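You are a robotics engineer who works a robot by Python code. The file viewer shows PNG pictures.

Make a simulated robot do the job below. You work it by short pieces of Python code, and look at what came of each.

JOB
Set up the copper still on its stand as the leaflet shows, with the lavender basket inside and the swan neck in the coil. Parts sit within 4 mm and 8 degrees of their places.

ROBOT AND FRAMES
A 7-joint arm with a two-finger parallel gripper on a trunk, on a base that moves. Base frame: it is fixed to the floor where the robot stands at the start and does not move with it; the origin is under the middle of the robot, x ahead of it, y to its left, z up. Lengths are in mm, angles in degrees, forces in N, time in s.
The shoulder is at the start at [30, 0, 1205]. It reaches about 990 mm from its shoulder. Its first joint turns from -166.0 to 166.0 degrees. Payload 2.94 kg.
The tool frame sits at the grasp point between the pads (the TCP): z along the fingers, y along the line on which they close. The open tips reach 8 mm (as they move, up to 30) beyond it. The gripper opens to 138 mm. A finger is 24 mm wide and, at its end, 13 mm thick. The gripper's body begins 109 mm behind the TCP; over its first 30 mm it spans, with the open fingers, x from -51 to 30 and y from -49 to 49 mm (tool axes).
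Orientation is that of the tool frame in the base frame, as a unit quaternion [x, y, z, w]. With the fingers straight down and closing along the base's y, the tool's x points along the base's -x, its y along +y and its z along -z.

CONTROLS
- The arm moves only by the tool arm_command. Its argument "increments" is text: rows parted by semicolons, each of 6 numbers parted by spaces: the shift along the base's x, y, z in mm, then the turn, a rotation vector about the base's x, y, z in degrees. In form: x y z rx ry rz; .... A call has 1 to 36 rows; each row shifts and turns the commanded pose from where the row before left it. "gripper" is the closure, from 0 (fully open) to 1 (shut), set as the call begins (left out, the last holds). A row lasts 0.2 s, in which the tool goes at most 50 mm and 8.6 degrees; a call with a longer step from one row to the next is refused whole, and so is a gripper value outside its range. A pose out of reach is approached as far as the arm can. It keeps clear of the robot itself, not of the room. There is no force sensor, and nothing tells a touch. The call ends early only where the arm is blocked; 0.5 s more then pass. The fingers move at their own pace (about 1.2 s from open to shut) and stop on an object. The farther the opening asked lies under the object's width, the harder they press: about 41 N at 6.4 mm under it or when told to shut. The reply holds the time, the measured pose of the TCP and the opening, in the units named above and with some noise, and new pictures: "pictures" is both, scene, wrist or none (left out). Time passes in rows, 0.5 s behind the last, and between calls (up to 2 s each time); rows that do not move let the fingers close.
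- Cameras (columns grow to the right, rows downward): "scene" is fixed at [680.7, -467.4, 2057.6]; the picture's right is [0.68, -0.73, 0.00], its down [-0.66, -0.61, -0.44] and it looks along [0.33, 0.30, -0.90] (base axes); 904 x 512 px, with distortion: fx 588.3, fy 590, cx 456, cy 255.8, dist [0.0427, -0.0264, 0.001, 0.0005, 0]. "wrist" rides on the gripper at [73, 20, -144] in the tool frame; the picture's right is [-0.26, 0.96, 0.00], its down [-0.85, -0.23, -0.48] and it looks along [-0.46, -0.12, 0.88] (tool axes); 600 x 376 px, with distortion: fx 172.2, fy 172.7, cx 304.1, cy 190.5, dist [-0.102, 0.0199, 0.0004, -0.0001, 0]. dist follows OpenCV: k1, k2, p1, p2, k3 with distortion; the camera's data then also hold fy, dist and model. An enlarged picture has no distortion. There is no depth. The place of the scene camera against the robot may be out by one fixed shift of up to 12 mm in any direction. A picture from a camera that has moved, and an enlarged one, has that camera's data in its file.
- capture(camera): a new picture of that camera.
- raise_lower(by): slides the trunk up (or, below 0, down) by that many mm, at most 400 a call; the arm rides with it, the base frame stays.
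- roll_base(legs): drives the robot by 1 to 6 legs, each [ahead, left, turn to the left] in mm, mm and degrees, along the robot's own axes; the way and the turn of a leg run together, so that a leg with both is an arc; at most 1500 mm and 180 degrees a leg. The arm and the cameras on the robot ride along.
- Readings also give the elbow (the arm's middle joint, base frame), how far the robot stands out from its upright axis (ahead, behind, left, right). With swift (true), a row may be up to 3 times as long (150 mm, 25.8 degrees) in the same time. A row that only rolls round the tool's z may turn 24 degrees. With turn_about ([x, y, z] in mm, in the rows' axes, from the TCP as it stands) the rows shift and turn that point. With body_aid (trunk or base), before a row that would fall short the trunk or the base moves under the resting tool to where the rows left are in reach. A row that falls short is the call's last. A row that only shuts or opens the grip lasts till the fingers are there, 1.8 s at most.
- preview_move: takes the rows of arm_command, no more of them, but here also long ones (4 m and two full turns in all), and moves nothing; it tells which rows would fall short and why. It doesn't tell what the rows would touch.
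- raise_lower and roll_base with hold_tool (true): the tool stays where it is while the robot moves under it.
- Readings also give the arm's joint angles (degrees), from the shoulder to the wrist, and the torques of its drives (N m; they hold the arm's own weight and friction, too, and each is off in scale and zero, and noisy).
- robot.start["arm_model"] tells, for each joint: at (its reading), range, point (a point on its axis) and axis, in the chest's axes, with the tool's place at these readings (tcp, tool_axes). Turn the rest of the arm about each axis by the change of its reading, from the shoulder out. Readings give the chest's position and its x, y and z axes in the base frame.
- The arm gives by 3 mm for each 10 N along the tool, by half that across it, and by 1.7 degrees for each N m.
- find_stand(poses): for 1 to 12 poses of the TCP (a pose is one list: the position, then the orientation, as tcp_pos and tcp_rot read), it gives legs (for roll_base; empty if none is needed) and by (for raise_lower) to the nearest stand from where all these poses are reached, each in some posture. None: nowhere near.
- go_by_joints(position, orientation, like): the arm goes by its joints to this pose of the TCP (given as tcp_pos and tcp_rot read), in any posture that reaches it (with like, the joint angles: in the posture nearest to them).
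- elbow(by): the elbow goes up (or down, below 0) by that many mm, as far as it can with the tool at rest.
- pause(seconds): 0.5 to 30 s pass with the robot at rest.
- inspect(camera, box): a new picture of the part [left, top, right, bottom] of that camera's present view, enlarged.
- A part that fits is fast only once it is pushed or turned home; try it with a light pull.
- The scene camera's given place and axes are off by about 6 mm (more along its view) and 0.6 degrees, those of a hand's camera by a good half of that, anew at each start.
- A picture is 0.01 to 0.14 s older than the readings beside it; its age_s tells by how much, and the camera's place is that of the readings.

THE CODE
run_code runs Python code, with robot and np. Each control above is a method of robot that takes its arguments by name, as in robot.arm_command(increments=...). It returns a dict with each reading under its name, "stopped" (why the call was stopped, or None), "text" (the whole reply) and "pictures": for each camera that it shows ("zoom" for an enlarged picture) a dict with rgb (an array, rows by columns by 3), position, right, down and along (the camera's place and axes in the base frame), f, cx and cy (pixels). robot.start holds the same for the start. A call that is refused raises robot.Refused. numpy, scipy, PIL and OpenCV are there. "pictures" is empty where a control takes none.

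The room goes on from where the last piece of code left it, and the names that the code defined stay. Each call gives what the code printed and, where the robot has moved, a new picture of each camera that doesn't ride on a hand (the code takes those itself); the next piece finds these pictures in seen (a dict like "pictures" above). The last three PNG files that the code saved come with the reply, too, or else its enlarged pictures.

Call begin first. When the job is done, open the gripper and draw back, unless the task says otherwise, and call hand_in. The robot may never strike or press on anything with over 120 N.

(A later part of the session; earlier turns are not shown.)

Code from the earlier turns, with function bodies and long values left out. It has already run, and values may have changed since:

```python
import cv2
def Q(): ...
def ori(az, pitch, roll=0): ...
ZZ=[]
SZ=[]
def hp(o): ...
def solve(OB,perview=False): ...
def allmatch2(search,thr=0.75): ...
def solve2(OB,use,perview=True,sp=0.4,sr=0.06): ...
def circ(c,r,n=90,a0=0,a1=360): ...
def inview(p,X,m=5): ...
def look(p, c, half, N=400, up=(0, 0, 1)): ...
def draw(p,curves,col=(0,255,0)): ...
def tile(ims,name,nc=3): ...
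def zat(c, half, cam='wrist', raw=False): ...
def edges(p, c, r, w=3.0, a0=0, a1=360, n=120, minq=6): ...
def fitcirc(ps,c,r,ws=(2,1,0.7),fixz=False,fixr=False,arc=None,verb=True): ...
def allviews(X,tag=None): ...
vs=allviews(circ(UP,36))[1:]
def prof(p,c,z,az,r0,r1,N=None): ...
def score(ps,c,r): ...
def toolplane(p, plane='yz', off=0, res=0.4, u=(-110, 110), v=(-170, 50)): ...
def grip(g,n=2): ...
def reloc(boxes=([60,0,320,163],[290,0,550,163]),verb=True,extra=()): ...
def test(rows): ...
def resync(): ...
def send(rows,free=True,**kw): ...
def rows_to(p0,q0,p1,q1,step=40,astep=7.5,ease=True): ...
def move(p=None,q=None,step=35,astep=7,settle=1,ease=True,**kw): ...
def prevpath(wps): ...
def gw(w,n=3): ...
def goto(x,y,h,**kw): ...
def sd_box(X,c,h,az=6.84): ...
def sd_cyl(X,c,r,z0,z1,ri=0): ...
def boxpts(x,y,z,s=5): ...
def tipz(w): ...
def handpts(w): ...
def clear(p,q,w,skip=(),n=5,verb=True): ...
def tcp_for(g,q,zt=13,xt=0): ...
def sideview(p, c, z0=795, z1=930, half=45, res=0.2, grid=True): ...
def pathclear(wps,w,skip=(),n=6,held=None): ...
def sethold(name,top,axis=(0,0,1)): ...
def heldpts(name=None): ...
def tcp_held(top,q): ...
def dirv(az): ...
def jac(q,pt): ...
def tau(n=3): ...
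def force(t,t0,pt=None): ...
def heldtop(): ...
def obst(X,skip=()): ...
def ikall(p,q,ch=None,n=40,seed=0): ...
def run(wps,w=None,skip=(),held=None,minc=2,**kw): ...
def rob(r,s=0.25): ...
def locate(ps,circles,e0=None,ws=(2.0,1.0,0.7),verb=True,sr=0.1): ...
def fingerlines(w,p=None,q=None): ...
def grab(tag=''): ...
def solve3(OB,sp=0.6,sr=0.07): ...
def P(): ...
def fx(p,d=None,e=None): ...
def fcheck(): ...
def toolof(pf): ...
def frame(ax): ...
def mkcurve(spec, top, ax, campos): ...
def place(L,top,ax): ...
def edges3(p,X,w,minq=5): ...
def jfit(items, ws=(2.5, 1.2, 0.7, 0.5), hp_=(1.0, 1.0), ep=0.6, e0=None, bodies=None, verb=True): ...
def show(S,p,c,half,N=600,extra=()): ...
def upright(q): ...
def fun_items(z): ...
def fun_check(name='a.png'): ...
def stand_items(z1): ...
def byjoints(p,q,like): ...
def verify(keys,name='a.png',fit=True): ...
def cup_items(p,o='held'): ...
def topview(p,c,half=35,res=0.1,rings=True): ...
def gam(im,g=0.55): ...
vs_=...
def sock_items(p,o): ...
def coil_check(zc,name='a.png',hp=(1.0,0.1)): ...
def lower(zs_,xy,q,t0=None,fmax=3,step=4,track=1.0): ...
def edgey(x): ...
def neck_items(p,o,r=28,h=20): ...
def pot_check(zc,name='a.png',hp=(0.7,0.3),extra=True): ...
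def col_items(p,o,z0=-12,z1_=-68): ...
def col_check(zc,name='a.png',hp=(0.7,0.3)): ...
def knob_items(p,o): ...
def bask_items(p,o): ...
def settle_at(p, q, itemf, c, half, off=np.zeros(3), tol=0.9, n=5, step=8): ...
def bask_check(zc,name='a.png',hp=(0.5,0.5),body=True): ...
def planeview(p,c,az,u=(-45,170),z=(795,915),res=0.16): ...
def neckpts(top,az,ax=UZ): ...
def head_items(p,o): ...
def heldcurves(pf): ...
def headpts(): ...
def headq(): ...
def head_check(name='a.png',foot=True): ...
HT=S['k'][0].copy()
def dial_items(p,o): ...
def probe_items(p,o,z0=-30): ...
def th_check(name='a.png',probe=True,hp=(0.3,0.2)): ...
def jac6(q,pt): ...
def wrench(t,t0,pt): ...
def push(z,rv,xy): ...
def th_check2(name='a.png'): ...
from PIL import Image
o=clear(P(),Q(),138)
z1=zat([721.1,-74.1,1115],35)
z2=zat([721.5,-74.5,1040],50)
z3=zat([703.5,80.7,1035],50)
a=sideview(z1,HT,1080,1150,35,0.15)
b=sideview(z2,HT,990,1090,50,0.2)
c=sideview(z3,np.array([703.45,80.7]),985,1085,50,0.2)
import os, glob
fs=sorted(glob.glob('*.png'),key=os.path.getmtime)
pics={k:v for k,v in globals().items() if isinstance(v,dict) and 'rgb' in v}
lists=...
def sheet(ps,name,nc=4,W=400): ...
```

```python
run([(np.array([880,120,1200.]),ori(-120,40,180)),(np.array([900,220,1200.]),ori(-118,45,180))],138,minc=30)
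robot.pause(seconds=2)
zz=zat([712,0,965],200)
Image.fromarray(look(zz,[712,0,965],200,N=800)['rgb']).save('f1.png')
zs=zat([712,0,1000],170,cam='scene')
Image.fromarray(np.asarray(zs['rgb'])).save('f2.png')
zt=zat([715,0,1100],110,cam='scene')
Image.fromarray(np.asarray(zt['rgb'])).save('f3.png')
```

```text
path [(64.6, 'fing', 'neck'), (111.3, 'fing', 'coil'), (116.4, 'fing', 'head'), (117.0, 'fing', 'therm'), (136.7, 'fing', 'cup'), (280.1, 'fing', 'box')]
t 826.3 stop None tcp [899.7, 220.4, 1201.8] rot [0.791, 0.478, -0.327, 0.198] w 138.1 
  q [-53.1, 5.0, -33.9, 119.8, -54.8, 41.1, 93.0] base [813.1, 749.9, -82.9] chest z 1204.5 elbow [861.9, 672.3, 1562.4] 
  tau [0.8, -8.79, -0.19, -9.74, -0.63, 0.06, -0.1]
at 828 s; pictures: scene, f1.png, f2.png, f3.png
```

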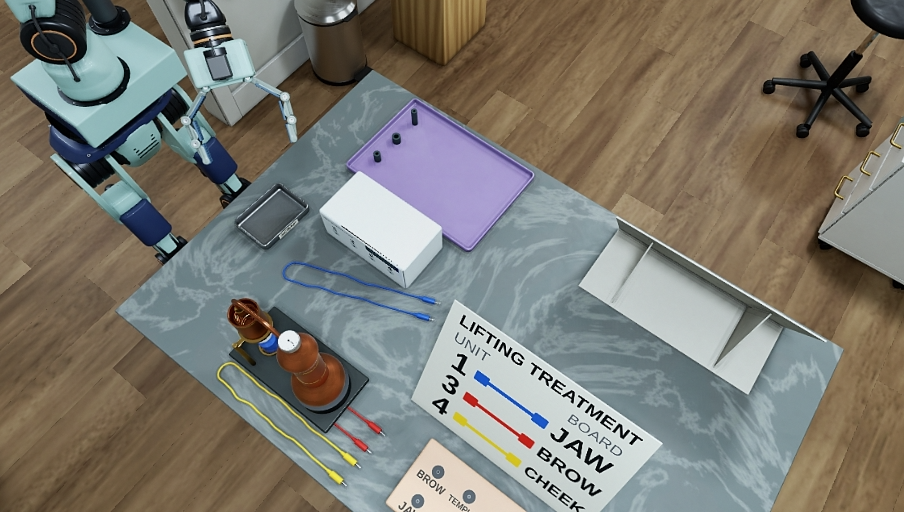

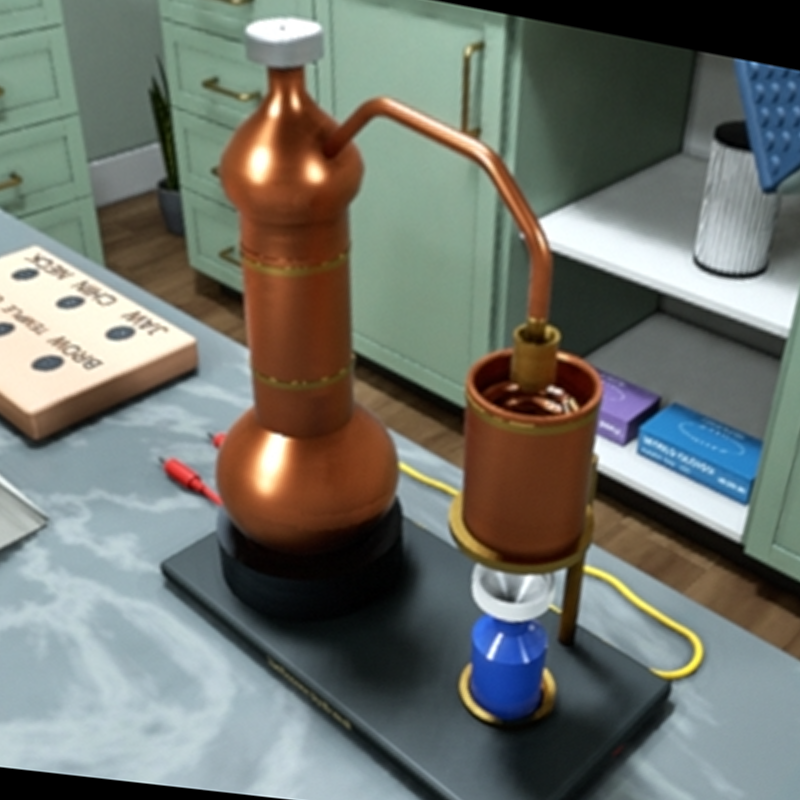

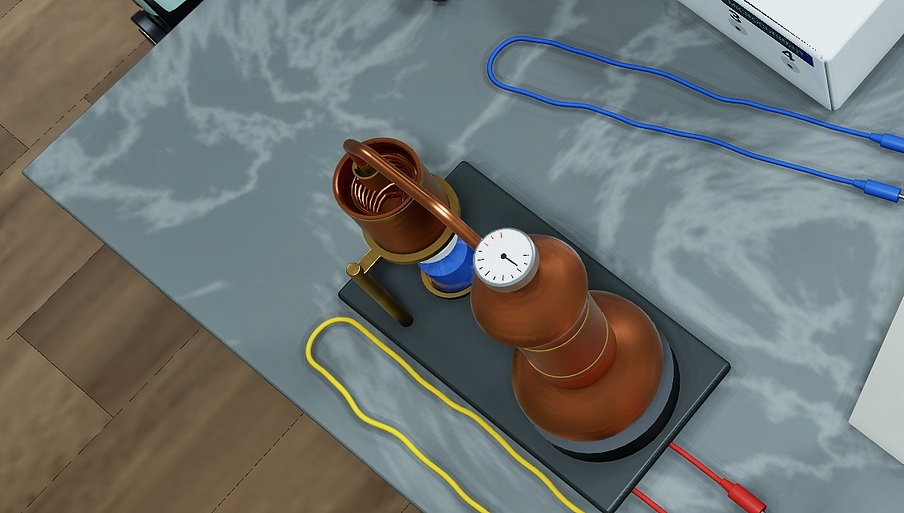

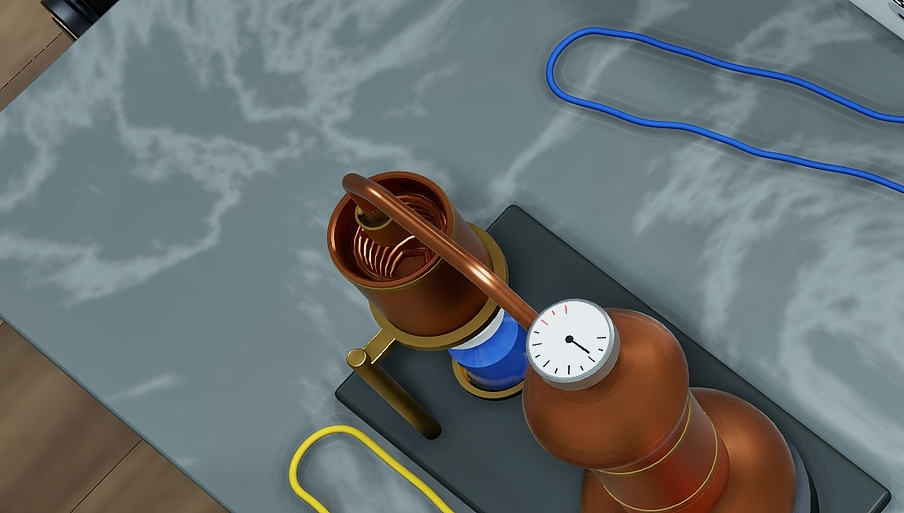

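Request:
hand_in()

```text
Handed in.
```

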